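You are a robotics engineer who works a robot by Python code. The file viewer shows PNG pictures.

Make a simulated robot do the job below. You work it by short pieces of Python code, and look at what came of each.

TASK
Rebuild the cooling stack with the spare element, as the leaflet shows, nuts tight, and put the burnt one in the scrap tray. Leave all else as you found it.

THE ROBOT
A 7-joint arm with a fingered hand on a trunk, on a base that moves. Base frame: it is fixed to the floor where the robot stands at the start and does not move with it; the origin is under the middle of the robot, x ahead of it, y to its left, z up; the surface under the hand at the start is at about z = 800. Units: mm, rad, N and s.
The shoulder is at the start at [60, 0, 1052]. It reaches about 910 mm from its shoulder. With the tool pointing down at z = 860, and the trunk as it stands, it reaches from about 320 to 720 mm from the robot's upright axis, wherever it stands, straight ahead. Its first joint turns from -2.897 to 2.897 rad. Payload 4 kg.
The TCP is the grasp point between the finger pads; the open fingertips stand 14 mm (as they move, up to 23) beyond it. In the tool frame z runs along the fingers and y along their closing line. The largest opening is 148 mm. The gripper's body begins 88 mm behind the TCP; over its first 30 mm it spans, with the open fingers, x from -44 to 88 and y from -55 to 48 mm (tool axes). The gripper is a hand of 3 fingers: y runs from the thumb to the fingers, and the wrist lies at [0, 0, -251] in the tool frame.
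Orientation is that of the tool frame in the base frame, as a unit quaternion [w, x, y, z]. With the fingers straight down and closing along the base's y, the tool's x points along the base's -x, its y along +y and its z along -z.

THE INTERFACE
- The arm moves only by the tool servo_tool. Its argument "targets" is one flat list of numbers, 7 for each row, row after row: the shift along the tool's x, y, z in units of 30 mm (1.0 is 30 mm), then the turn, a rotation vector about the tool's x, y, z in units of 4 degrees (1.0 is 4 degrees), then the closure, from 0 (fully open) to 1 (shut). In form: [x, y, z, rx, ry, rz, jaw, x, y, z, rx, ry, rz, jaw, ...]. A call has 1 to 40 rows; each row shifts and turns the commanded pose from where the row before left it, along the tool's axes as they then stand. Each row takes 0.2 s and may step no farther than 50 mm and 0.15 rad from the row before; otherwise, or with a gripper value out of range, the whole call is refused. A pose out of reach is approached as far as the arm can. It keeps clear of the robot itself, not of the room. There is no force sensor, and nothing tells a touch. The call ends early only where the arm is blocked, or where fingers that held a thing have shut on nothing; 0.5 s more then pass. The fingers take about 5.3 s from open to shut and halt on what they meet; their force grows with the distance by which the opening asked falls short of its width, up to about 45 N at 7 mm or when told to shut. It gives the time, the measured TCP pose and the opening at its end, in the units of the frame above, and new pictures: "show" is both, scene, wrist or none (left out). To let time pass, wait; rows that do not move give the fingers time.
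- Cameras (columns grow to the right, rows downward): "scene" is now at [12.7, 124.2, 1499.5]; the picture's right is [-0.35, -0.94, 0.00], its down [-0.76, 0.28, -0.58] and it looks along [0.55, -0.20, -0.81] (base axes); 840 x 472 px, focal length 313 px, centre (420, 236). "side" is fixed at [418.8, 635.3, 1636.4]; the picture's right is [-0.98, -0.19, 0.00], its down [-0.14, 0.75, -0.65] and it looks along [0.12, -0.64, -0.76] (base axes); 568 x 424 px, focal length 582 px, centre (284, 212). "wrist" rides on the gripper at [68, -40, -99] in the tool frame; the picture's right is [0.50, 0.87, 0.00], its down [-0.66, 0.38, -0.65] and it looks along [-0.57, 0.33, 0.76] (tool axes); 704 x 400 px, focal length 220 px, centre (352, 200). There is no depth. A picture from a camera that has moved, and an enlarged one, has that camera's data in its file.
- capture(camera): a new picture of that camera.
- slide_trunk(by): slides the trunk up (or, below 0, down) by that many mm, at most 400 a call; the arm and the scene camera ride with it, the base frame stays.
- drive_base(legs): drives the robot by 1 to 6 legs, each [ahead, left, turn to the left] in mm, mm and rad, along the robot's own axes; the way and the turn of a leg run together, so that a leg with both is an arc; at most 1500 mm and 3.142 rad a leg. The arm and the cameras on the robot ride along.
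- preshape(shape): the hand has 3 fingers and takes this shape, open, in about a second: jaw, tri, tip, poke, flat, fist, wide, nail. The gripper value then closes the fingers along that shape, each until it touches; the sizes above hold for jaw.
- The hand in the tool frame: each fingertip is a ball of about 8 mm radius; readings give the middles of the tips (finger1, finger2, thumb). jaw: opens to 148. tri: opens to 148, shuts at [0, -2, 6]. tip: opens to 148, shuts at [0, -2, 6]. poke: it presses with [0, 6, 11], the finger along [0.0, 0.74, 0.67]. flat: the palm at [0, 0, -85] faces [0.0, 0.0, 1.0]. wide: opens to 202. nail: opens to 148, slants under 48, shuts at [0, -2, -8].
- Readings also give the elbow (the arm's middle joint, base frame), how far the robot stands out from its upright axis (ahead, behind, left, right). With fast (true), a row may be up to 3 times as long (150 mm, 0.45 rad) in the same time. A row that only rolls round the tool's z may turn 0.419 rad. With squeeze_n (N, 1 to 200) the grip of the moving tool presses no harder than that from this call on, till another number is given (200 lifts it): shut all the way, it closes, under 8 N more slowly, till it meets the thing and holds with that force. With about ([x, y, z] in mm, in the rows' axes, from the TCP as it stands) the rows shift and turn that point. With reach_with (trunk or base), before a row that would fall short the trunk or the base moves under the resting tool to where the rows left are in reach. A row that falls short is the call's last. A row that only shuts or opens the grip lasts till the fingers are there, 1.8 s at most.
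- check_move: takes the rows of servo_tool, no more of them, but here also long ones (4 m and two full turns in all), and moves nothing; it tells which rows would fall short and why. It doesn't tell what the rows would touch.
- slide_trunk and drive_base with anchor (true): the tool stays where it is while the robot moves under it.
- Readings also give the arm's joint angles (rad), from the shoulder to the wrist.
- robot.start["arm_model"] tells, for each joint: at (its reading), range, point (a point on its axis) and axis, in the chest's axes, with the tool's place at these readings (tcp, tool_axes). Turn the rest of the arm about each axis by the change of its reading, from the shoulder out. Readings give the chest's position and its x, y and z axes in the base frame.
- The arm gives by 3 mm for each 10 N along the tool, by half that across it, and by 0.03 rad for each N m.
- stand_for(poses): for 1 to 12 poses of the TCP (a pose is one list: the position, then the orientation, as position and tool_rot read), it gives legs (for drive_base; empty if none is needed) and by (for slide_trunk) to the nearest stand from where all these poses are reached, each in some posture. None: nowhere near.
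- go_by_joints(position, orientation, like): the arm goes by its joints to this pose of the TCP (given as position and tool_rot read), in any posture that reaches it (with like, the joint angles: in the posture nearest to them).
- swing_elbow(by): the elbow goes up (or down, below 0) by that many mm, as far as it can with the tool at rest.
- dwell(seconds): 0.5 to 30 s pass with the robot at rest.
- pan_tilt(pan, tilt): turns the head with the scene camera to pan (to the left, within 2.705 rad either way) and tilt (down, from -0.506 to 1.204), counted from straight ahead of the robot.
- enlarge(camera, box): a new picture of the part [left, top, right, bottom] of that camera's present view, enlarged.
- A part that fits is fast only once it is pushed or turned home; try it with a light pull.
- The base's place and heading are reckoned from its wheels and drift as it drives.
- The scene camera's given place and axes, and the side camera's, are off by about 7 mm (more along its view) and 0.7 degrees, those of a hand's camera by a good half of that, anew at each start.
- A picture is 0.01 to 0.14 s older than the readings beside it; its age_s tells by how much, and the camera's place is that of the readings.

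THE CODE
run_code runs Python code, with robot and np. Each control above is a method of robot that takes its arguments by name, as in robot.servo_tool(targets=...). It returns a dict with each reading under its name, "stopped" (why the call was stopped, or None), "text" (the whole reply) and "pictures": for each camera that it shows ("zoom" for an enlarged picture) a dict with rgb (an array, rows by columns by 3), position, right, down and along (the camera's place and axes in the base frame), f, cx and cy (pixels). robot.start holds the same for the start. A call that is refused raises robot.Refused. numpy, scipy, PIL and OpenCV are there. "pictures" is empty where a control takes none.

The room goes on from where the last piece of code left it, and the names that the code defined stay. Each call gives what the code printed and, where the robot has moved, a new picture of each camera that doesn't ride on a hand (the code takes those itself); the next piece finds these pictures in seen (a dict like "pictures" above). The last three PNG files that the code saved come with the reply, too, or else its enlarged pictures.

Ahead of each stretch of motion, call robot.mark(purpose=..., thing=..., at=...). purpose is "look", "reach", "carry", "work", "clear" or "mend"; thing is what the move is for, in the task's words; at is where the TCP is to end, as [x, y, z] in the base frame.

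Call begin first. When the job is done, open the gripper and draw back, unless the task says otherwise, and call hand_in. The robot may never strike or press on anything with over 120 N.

Request:
begin()

```text
The code runs in /workdir/runs/start0.
time_s: 0.0
position: [359.7, -71.7, 1071.2]
tool_rot: [0.0, 0.001, 1.0, 0.0]
grip_width: 147.9
shape: jaw
fingertips: [[71.0, 40.6, 5.5], [-71.2, 40.3, 5.2], [-0.6, -81.7, 6.1]]
joint angles: [-0.066, -0.145, -0.271, 2.033, -0.04, 1.248, -1.758]
elbow: [49.8, -10.1, 1392.4]
trunk travel left (down, up): [-487.0, 103.0]
robot x, y, heading: [3.2, -1.2, -0.003]
stands out: [442.0, 285.0, 315.0, 261.0]
chest position: [0.4, 1.3, 1050.0]
chest axes: [[1.0, 0.0, 0.0], [0.0, 1.0, -0.0001], [0.0, 0.0001, 1.0]]
head pan, tilt: [-0.354, 0.949]
at 0 s; pictures: scene, side
```

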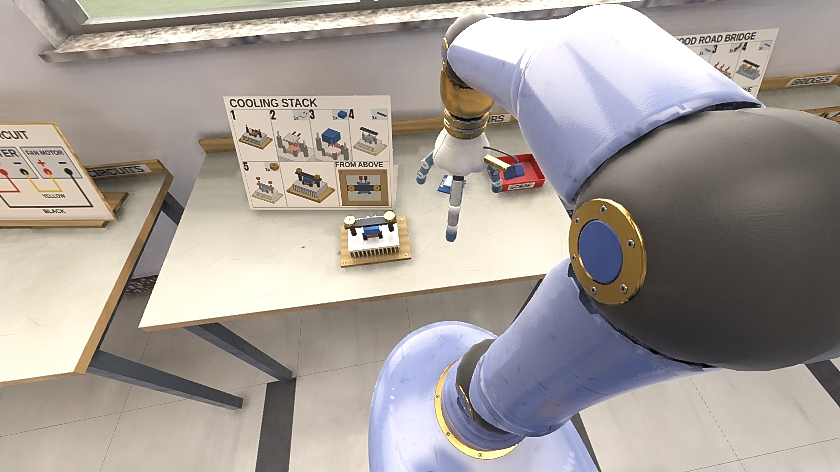

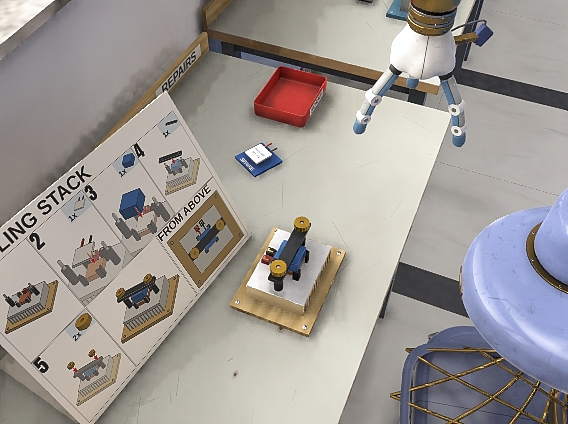

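```python
from PIL import Image
import os
def save(p,name,scale=1):
    im=Image.fromarray(np.asarray(p['rgb']).astype(np.uint8))
    if scale!=1: im=im.resize((int(im.width*scale),int(im.height*scale)),Image.LANCZOS)
    im.save(name); return im.size
print(robot.start.keys())
print(robot.start['arm_model'])
Z={}
for n,c,b in [('leaf','scene',[220,90,400,215]),('stack_sc','scene',[330,200,420,272]),('stack_si','side',[220,200,360,345])]:
    r=robot.enlarge(camera=c,box=b); Z[n]=r['pictures']['zoom']; print(save(Z[n],n+'.png'), {k:v for k,v in Z[n].items() if k!='rgb'})
```

```text
dict_keys(['stopped', 'text', 'time_s', 'position', 'tool_rot', 'grip_width', 'shape', 'fingertips', 'joint angles', 'elbow', 'trunk travel left (down, up)', 'robot x, y, heading', 'stands out', 'chest position', 'chest axes', 'head pan, tilt', 'pictures', 'arm_model'])
{'at': [-0.0665, -0.14556, -0.26983, 2.03348, -0.04067, 1.24861, -1.75842], 'range': [[-2.86234, 2.86234], [-1.46608, 2.05949], [-2.56563, 2.56563], [0.03491, 2.56563], [-2.86234, 2.86234], [-2.00713, 2.00713], [-3.00197, 3.00197]], 'point': [[60.0, 0.0, -161.7], [60.0, -0.1, 0.2], [45.4, -1.0, 100.1], [46.7, -10.7, 338.3], [154.2, -32.6, 340.2], [359.1, -71.6, 270.5], [359.1, -71.6, 200.5]], 'axis': [[0.0, 0.0001, -1.0], [-0.0665, 0.9978, 0.0001], [-0.1447, -0.0097, 0.9894], [0.1991, 0.9792, 0.0387], [0.9319, -0.177, -0.3167], [0.1866, 0.9824, 0.0001], [0.0, 0.0001, -1.0]], 'slides': [False, False, False, False, False, False, False], 'tcp': [359.1, -71.5, 19.9], 'tool_axes': [[-1.0, 0.0001, 0.0], [0.0001, 1.0, 0.0001], [0.0, 0.0001, -1.0]]}
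(840, 472) {'position': array([  12.7,  124.2, 1499.5]), 'right': array([-0.3466, -0.938 ,  0.    ]), 'down': array([-0.7629,  0.2819, -0.5819]), 'along': array([ 0.5458, -0.2017, -0.8133]), 'f': 1181.5, 'cx': 835.4, 'cy': 551.3, 'age_s': 0.047}
(840, 472) {'position': array([  12.7,  124.2, 1499.5]), 'right': array([-0.3466, -0.938 ,  0.    ]), 'down': array([-0.7629,  0.2819, -0.5819]), 'along': array([ 0.5458, -0.2017, -0.8133]), 'f': 2051.2, 'cx': 715.0, 'cy': 236.0, 'age_s': 0.047}
(568, 424) {'position': array([ 418.8,  635.3, 1636.4]), 'right': array([-0.9817, -0.1902,  0.    ]), 'down': array([-0.1447,  0.7467, -0.6492]), 'along': array([ 0.1235, -0.6373, -0.7606]), 'f': 1703.2, 'cx': 266.5, 'cy': 35.1, 'age_s': 0.038}
at 0 s; pictures: leaf.png, stack_sc.png, stack_si.png
```

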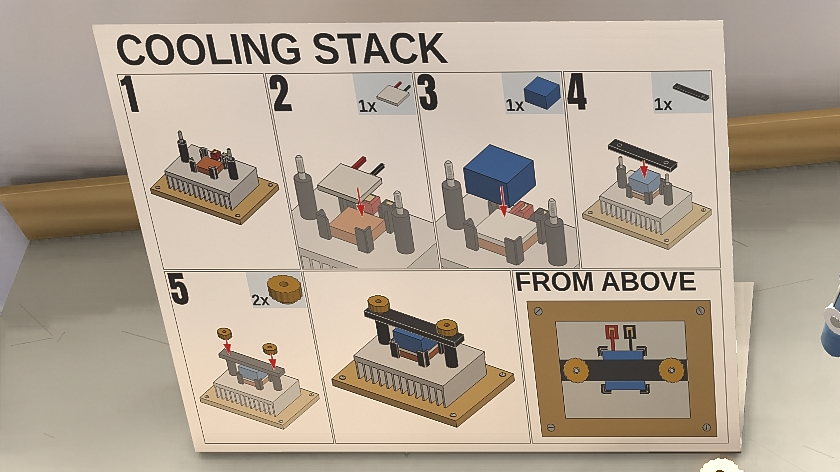

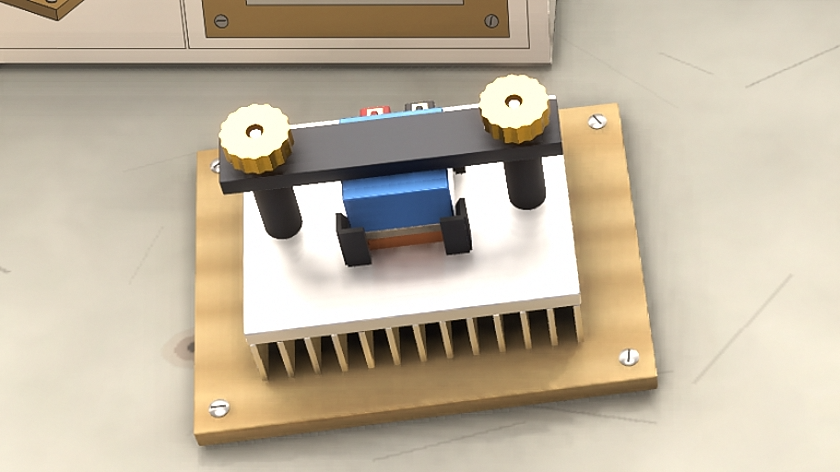

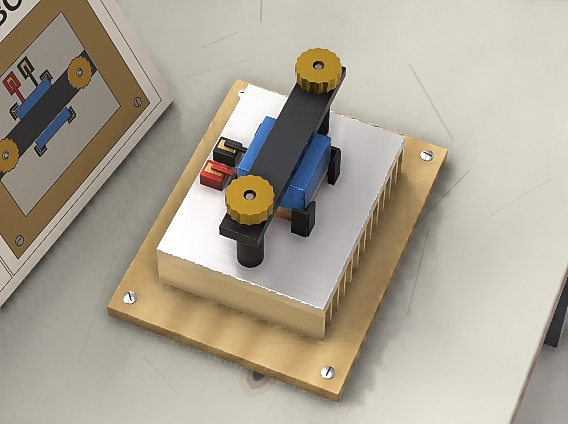

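```python
for n,c,b in [('leaf2','scene',[265,105,355,163]),('leaf1','scene',[225,108,285,160]),('leaf3','scene',[325,160,395,210])]:
    r=robot.enlarge(camera=c,box=b); Z[n]=r['pictures']['zoom']; print(save(Z[n],n+'.png',1.5))
```

```text
(1260, 708)
(1260, 708)
(1260, 708)
at 0 s; pictures: leaf2.png, leaf1.png, leaf3.png
```

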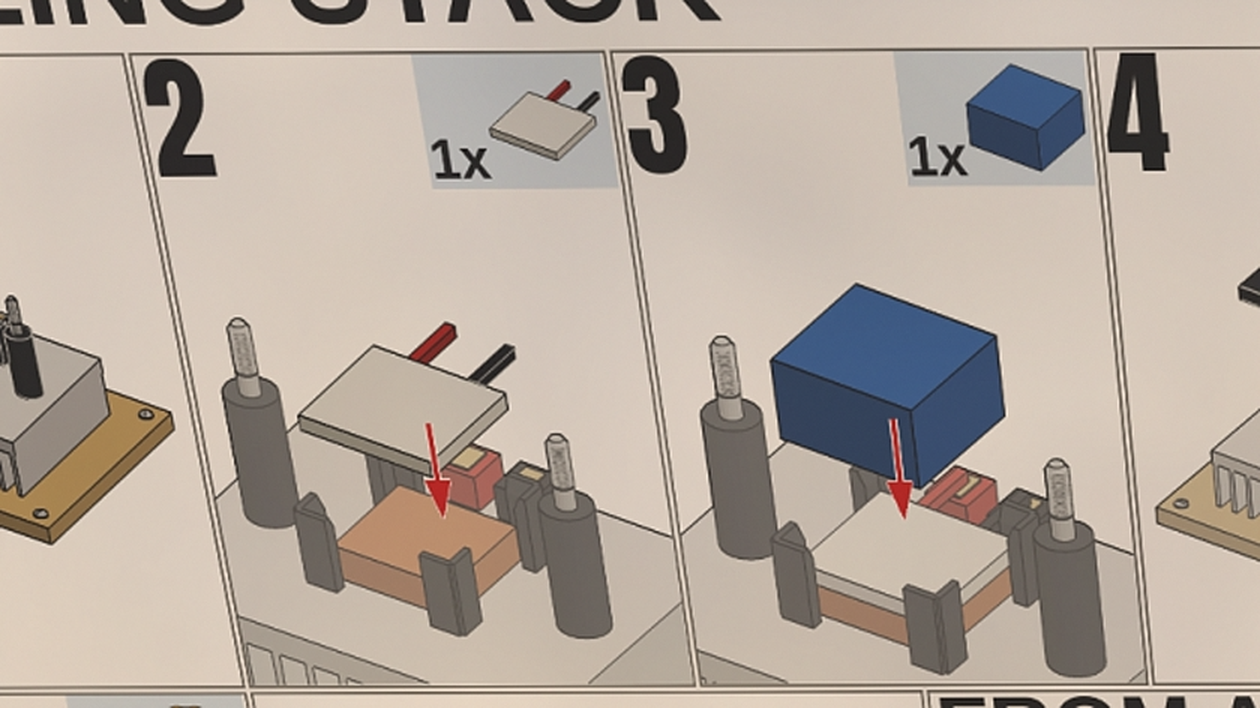

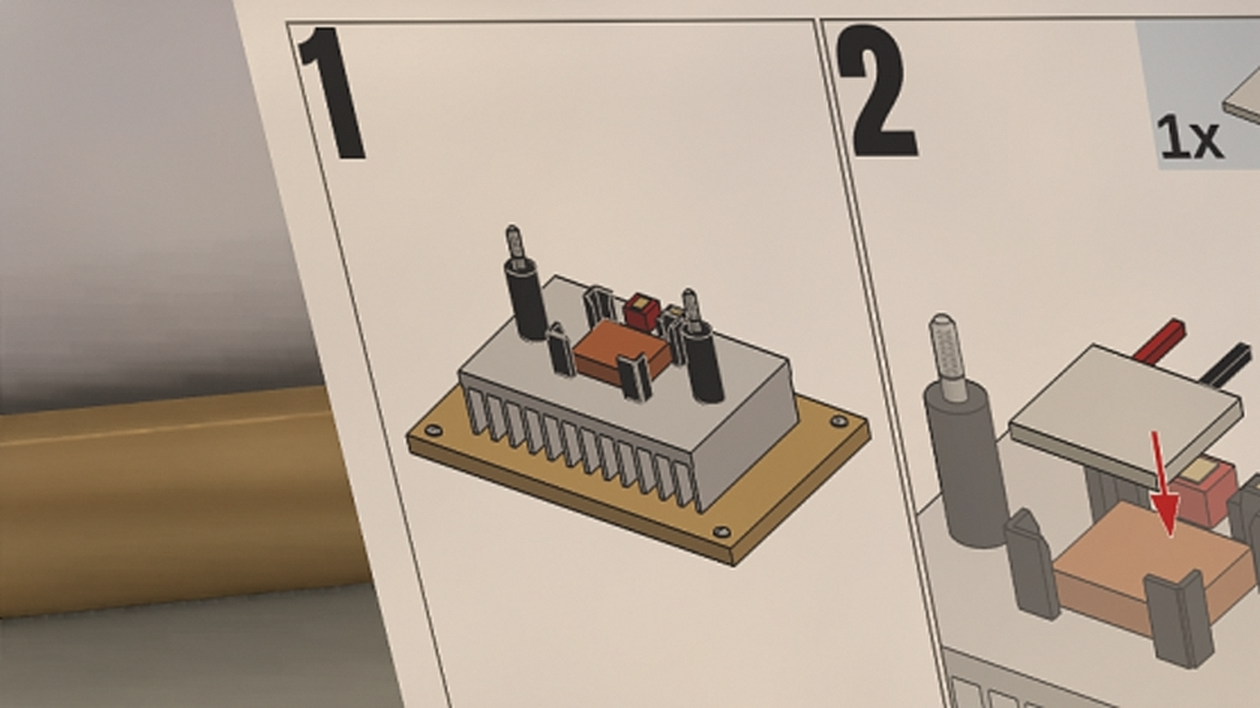

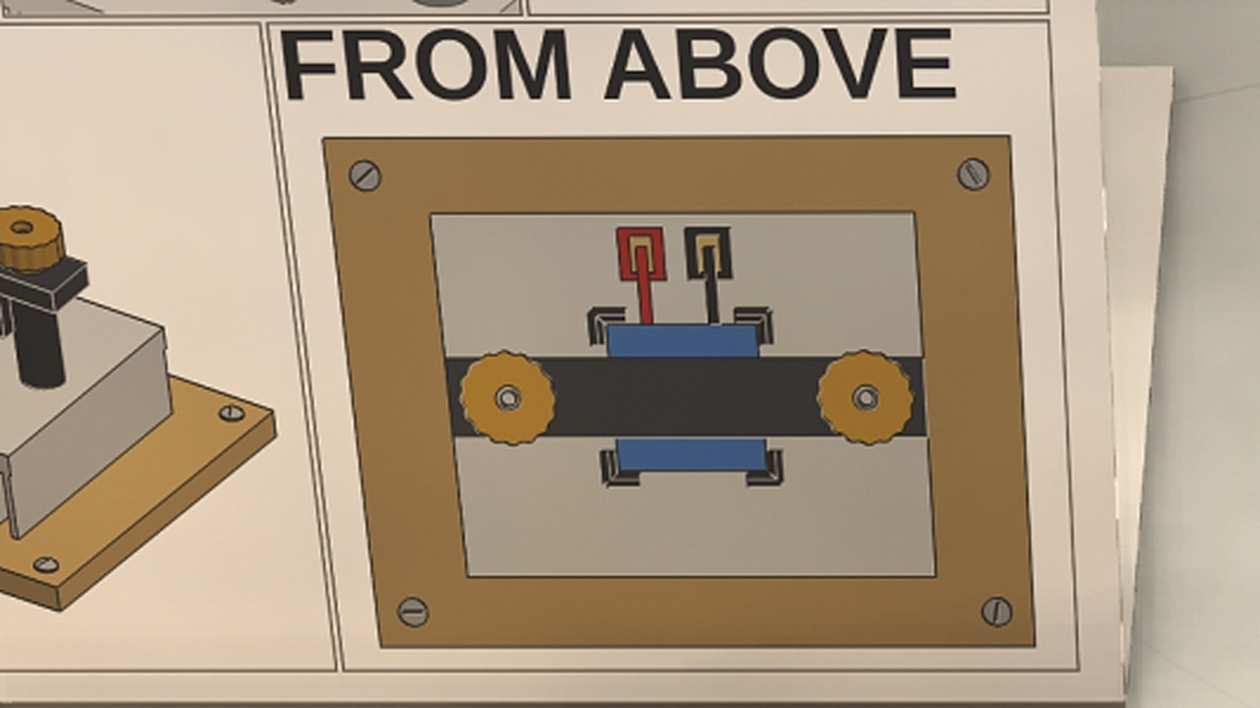

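```python
for n,c,b in [('spare_si','side',[220,128,300,188]),('leaf_si','side',[30,170,190,310]),('tray_si','side',[225,55,345,145])]:
    r=robot.enlarge(camera=c,box=b); Z[n]=r['pictures']['zoom']; print(save(Z[n],n+'.png',2))
```

```text
(1136, 848)
(1136, 848)
(1136, 848)
at 0 s; pictures: spare_si.png, leaf_si.png, tray_si.png
```

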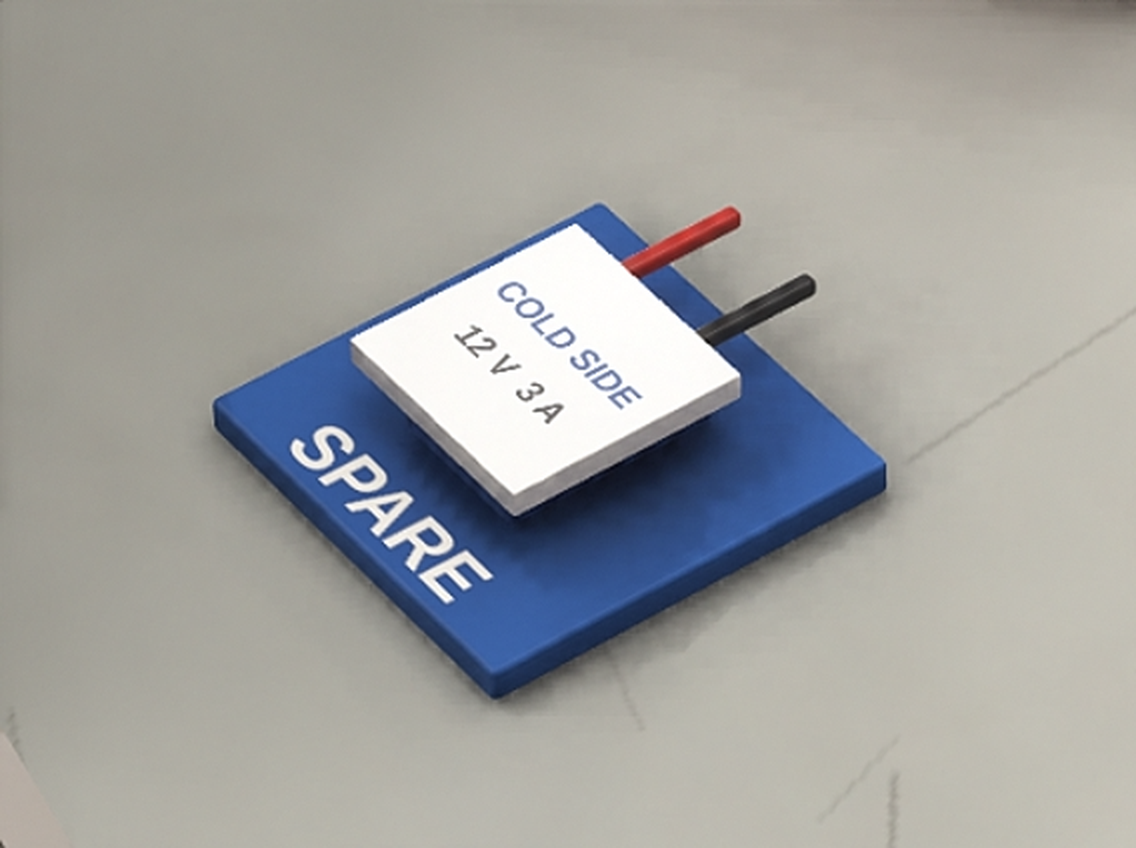

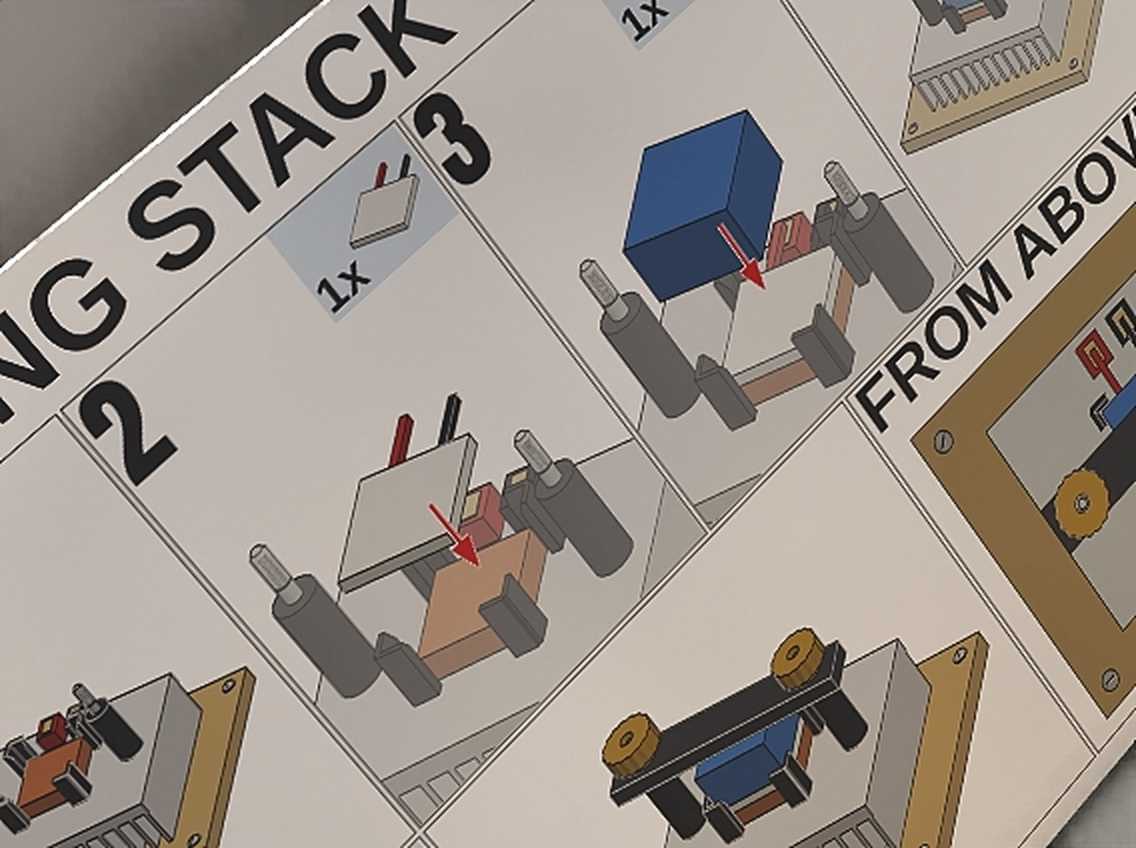

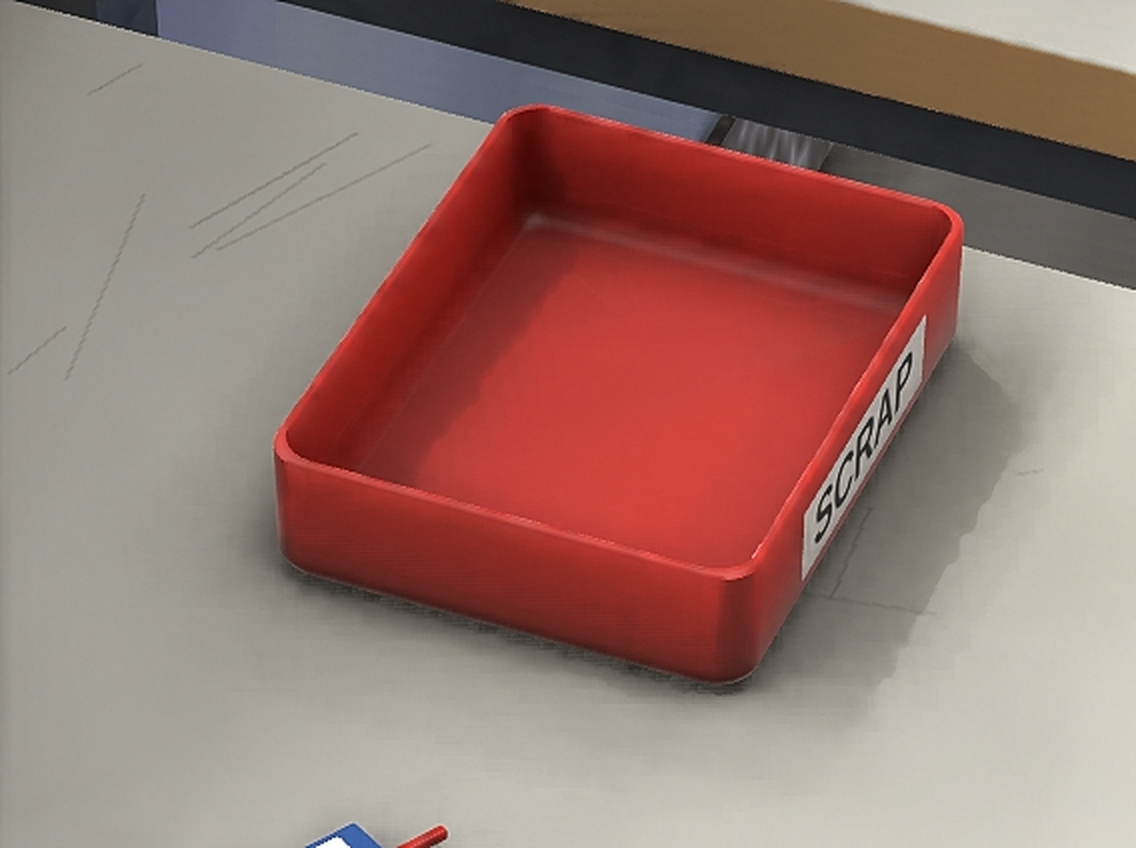

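```python
r=robot.capture(camera='wrist'); W0=r['pictures']['wrist']; print({k:v for k,v in W0.items() if k!='rgb'}); save(W0,'w0.png',1.5)
for n,c,b in [('top_sc','scene',[338,205,412,270]),('top_si','side',[245,210,335,300])]:
    r=robot.enlarge(camera=c,box=b); Z[n]=r['pictures']['zoom']; print(save(Z[n],n+'.png',2), {k:v for k,v in Z[n].items() if k!='rgb'})
```

```text
{'position': array([ 291.2, -110.5, 1170. ]), 'right': array([-4.996e-01,  8.663e-01,  7.000e-04]), 'down': array([0.6566, 0.3782, 0.6526]), 'along': array([ 0.5651,  0.3264, -0.7578]), 'f': 219.6, 'cx': 352.0, 'cy': 200.0, 'age_s': 0.042}
(1680, 944) {'position': array([  12.7,  124.2, 1499.5]), 'right': array([-0.3466, -0.938 ,  0.    ]), 'down': array([-0.7629,  0.2819, -0.5819]), 'along': array([ 0.5458, -0.2017, -0.8133]), 'f': 2272.1, 'cx': 746.8, 'cy': 225.1, 'age_s': 0.047}
(1136, 848) {'position': array([ 418.8,  635.3, 1636.4]), 'right': array([-0.9817, -0.1902,  0.    ]), 'down': array([-0.1447,  0.7467, -0.6492]), 'along': array([ 0.1235, -0.6373, -0.7606]), 'f': 2744.1, 'cx': 255.7, 'cy': 9.4, 'age_s': 0.038}
at 0 s; pictures: w0.png, top_sc.png, top_si.png
```

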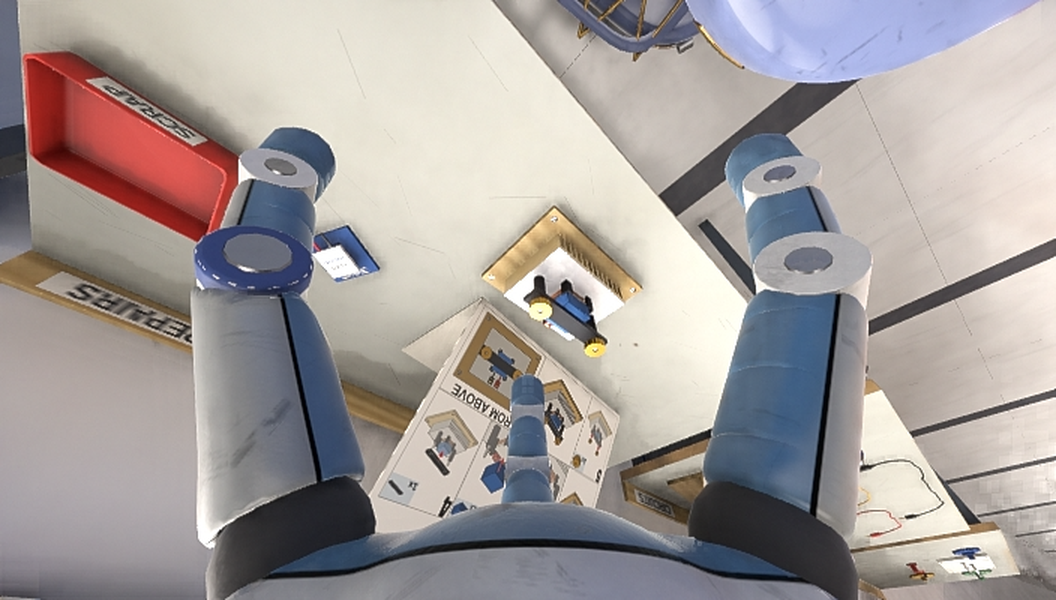

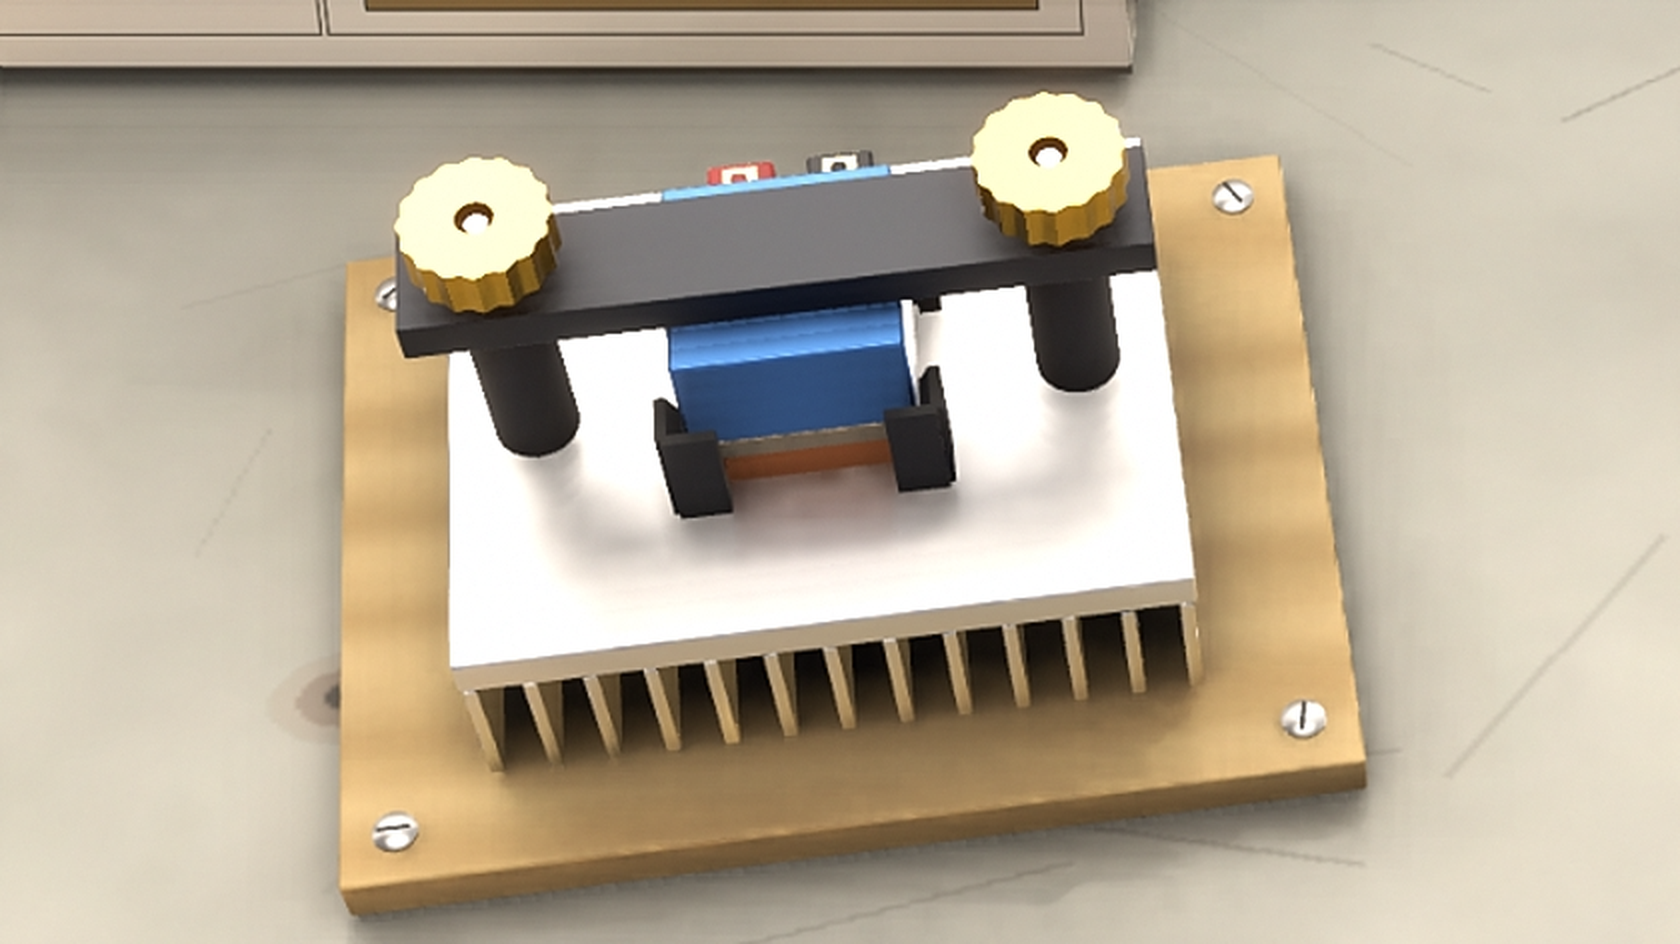

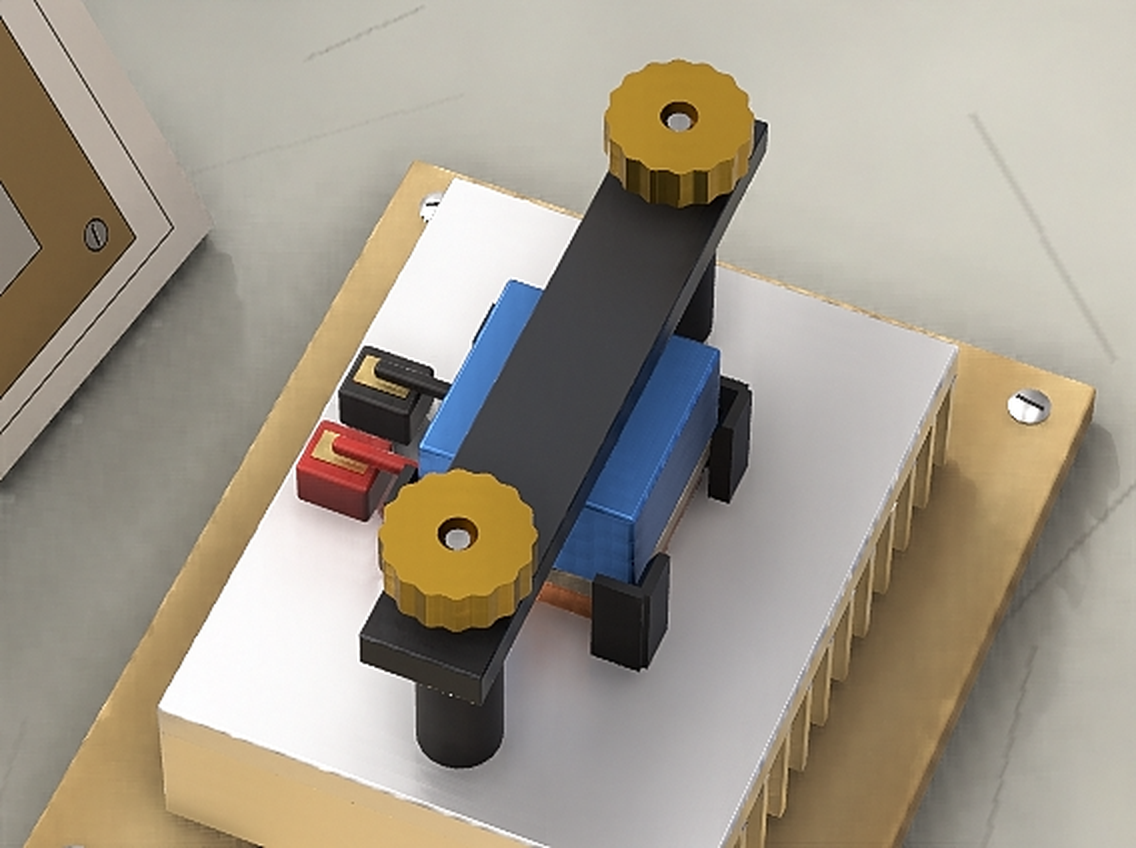

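```python
def zoom(n,c,b,s=2):
    r=robot.enlarge(camera=c,box=[int(v) for v in b]); p=r['pictures']['zoom']; p['s']=s; Z[n]=p; save(p,n+'.png',s); return p
Z['top_sc']['s']=2;Z['top_si']['s']=2;Z['stack_si']['s']=1;Z['stack_sc']['s']=1;Z['spare_si']['s']=2;Z['tray_si']['s']=2
zoom('top_w','wrist',[315,130,435,245]);zoom('all_si','side',[222,205,356,342]);zoom('spare_w','wrist',[195,140,275,195])
```

```text
at 0 s; pictures: top_w.png, all_si.png, spare_w.png
```

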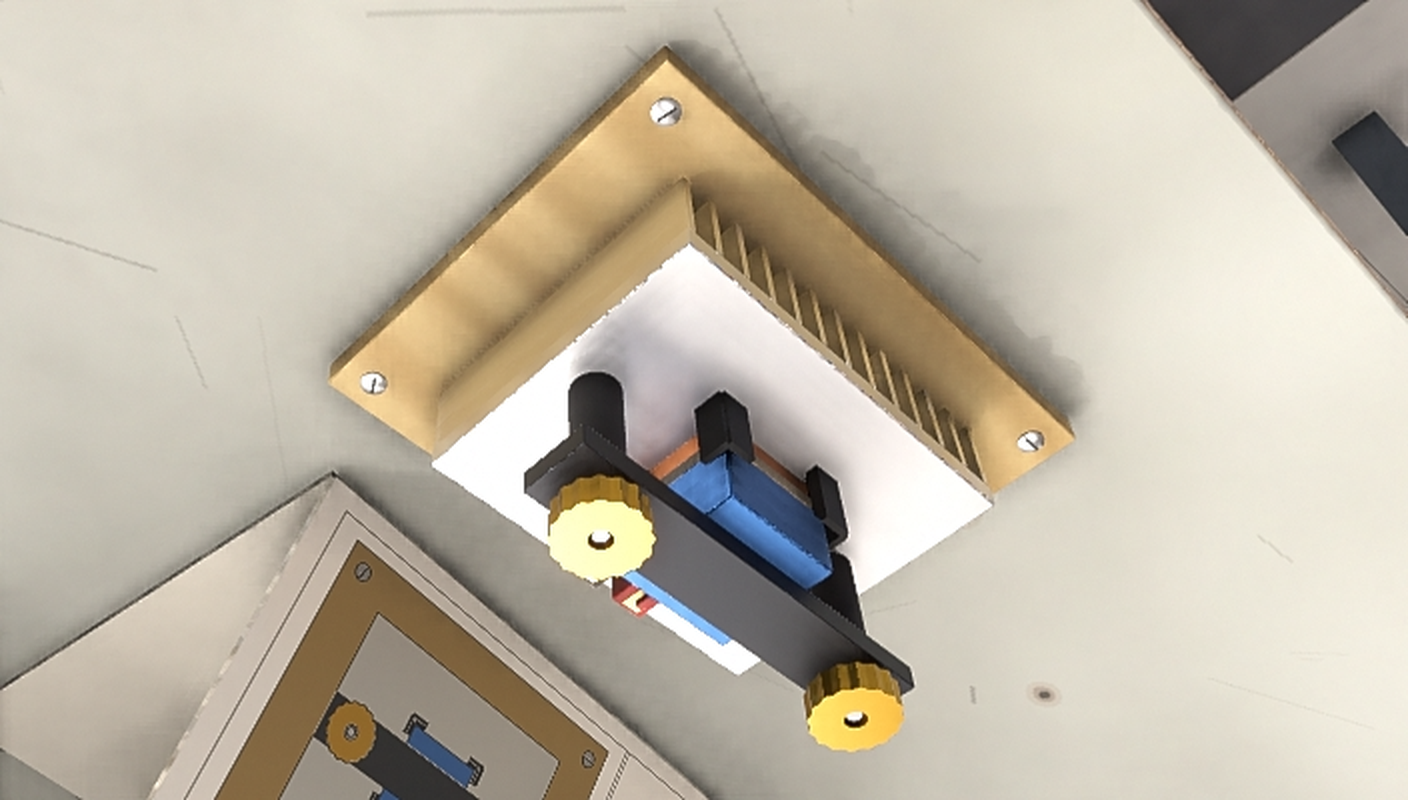

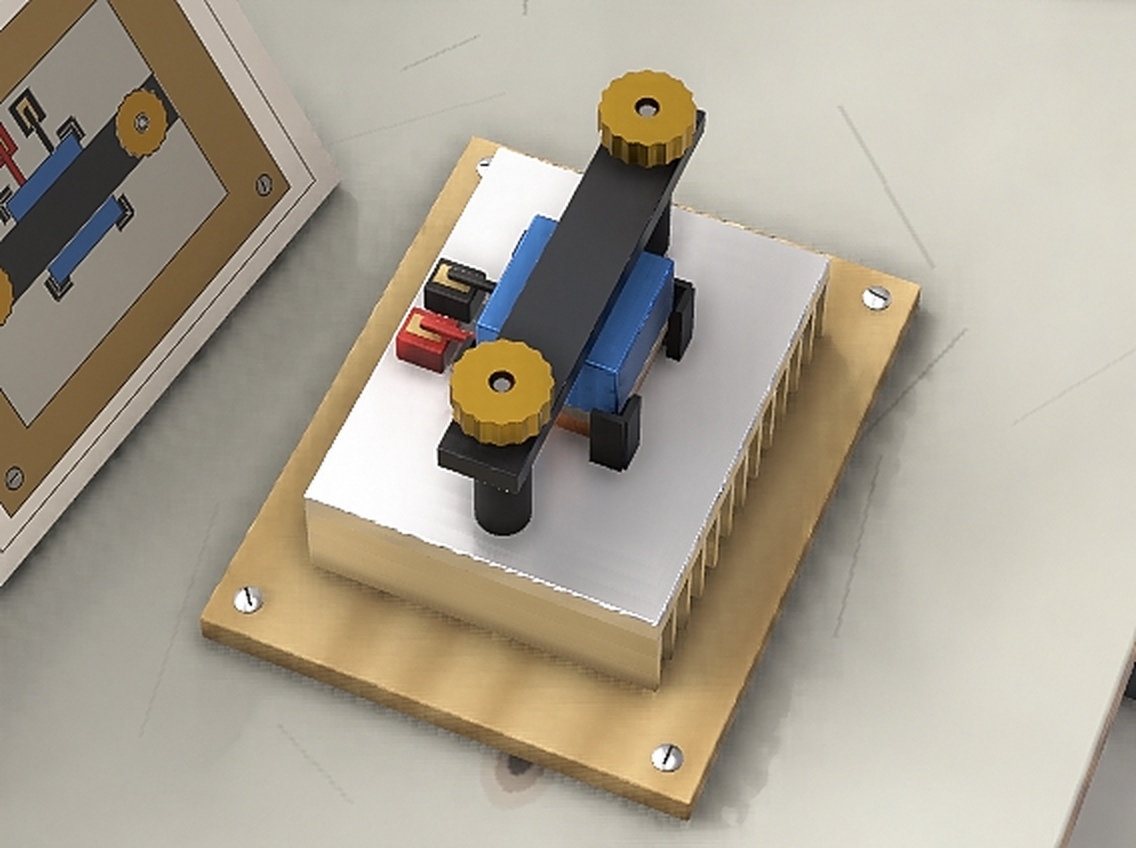

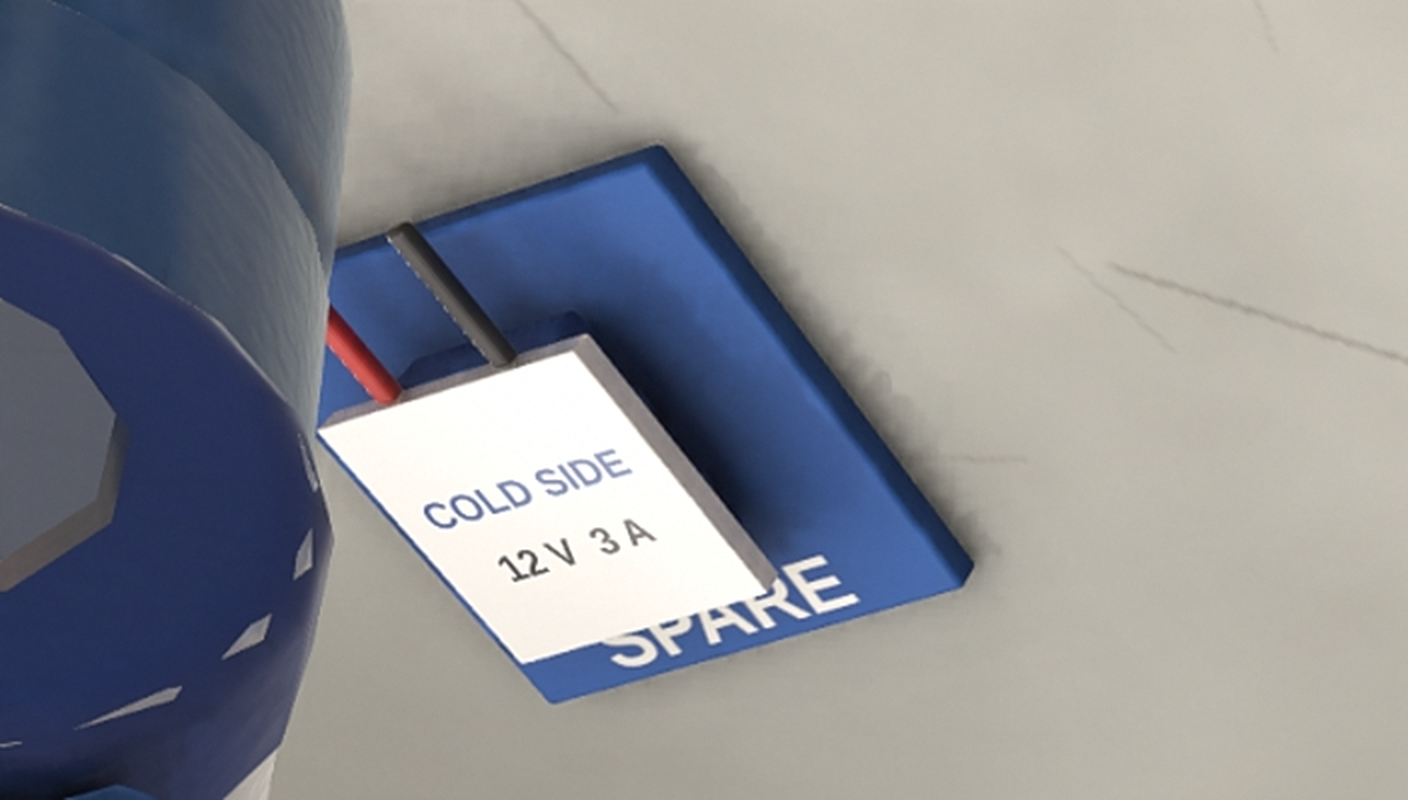

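```python
zoom('hand_sc','scene',[405,140,525,250]);zoom('hand_si','side',[340,50,480,155]); zoom('hand_w','wrist',[120,60,600,330])
print(robot.start['text'])
```

```text
time_s: 0.0
position: [359.7, -71.7, 1071.2]
tool_rot: [0.0, 0.001, 1.0, 0.0]
grip_width: 147.9
shape: jaw
fingertips: [[71.0, 40.6, 5.5], [-71.2, 40.3, 5.2], [-0.6, -81.7, 6.1]]
joint angles: [-0.066, -0.145, -0.271, 2.033, -0.04, 1.248, -1.758]
elbow: [49.8, -10.1, 1392.4]
trunk travel left (down, up): [-487.0, 103.0]
robot x, y, heading: [3.2, -1.2, -0.003]
stands out: [442.0, 285.0, 315.0, 261.0]
chest position: [0.4, 1.3, 1050.0]
chest axes: [[1.0, 0.0, 0.0], [0.0, 1.0, -0.0001], [0.0, 0.0001, 1.0]]
head pan, tilt: [-0.354, 0.949]
at 0 s; pictures: hand_sc.png, hand_si.png, hand_w.png
```

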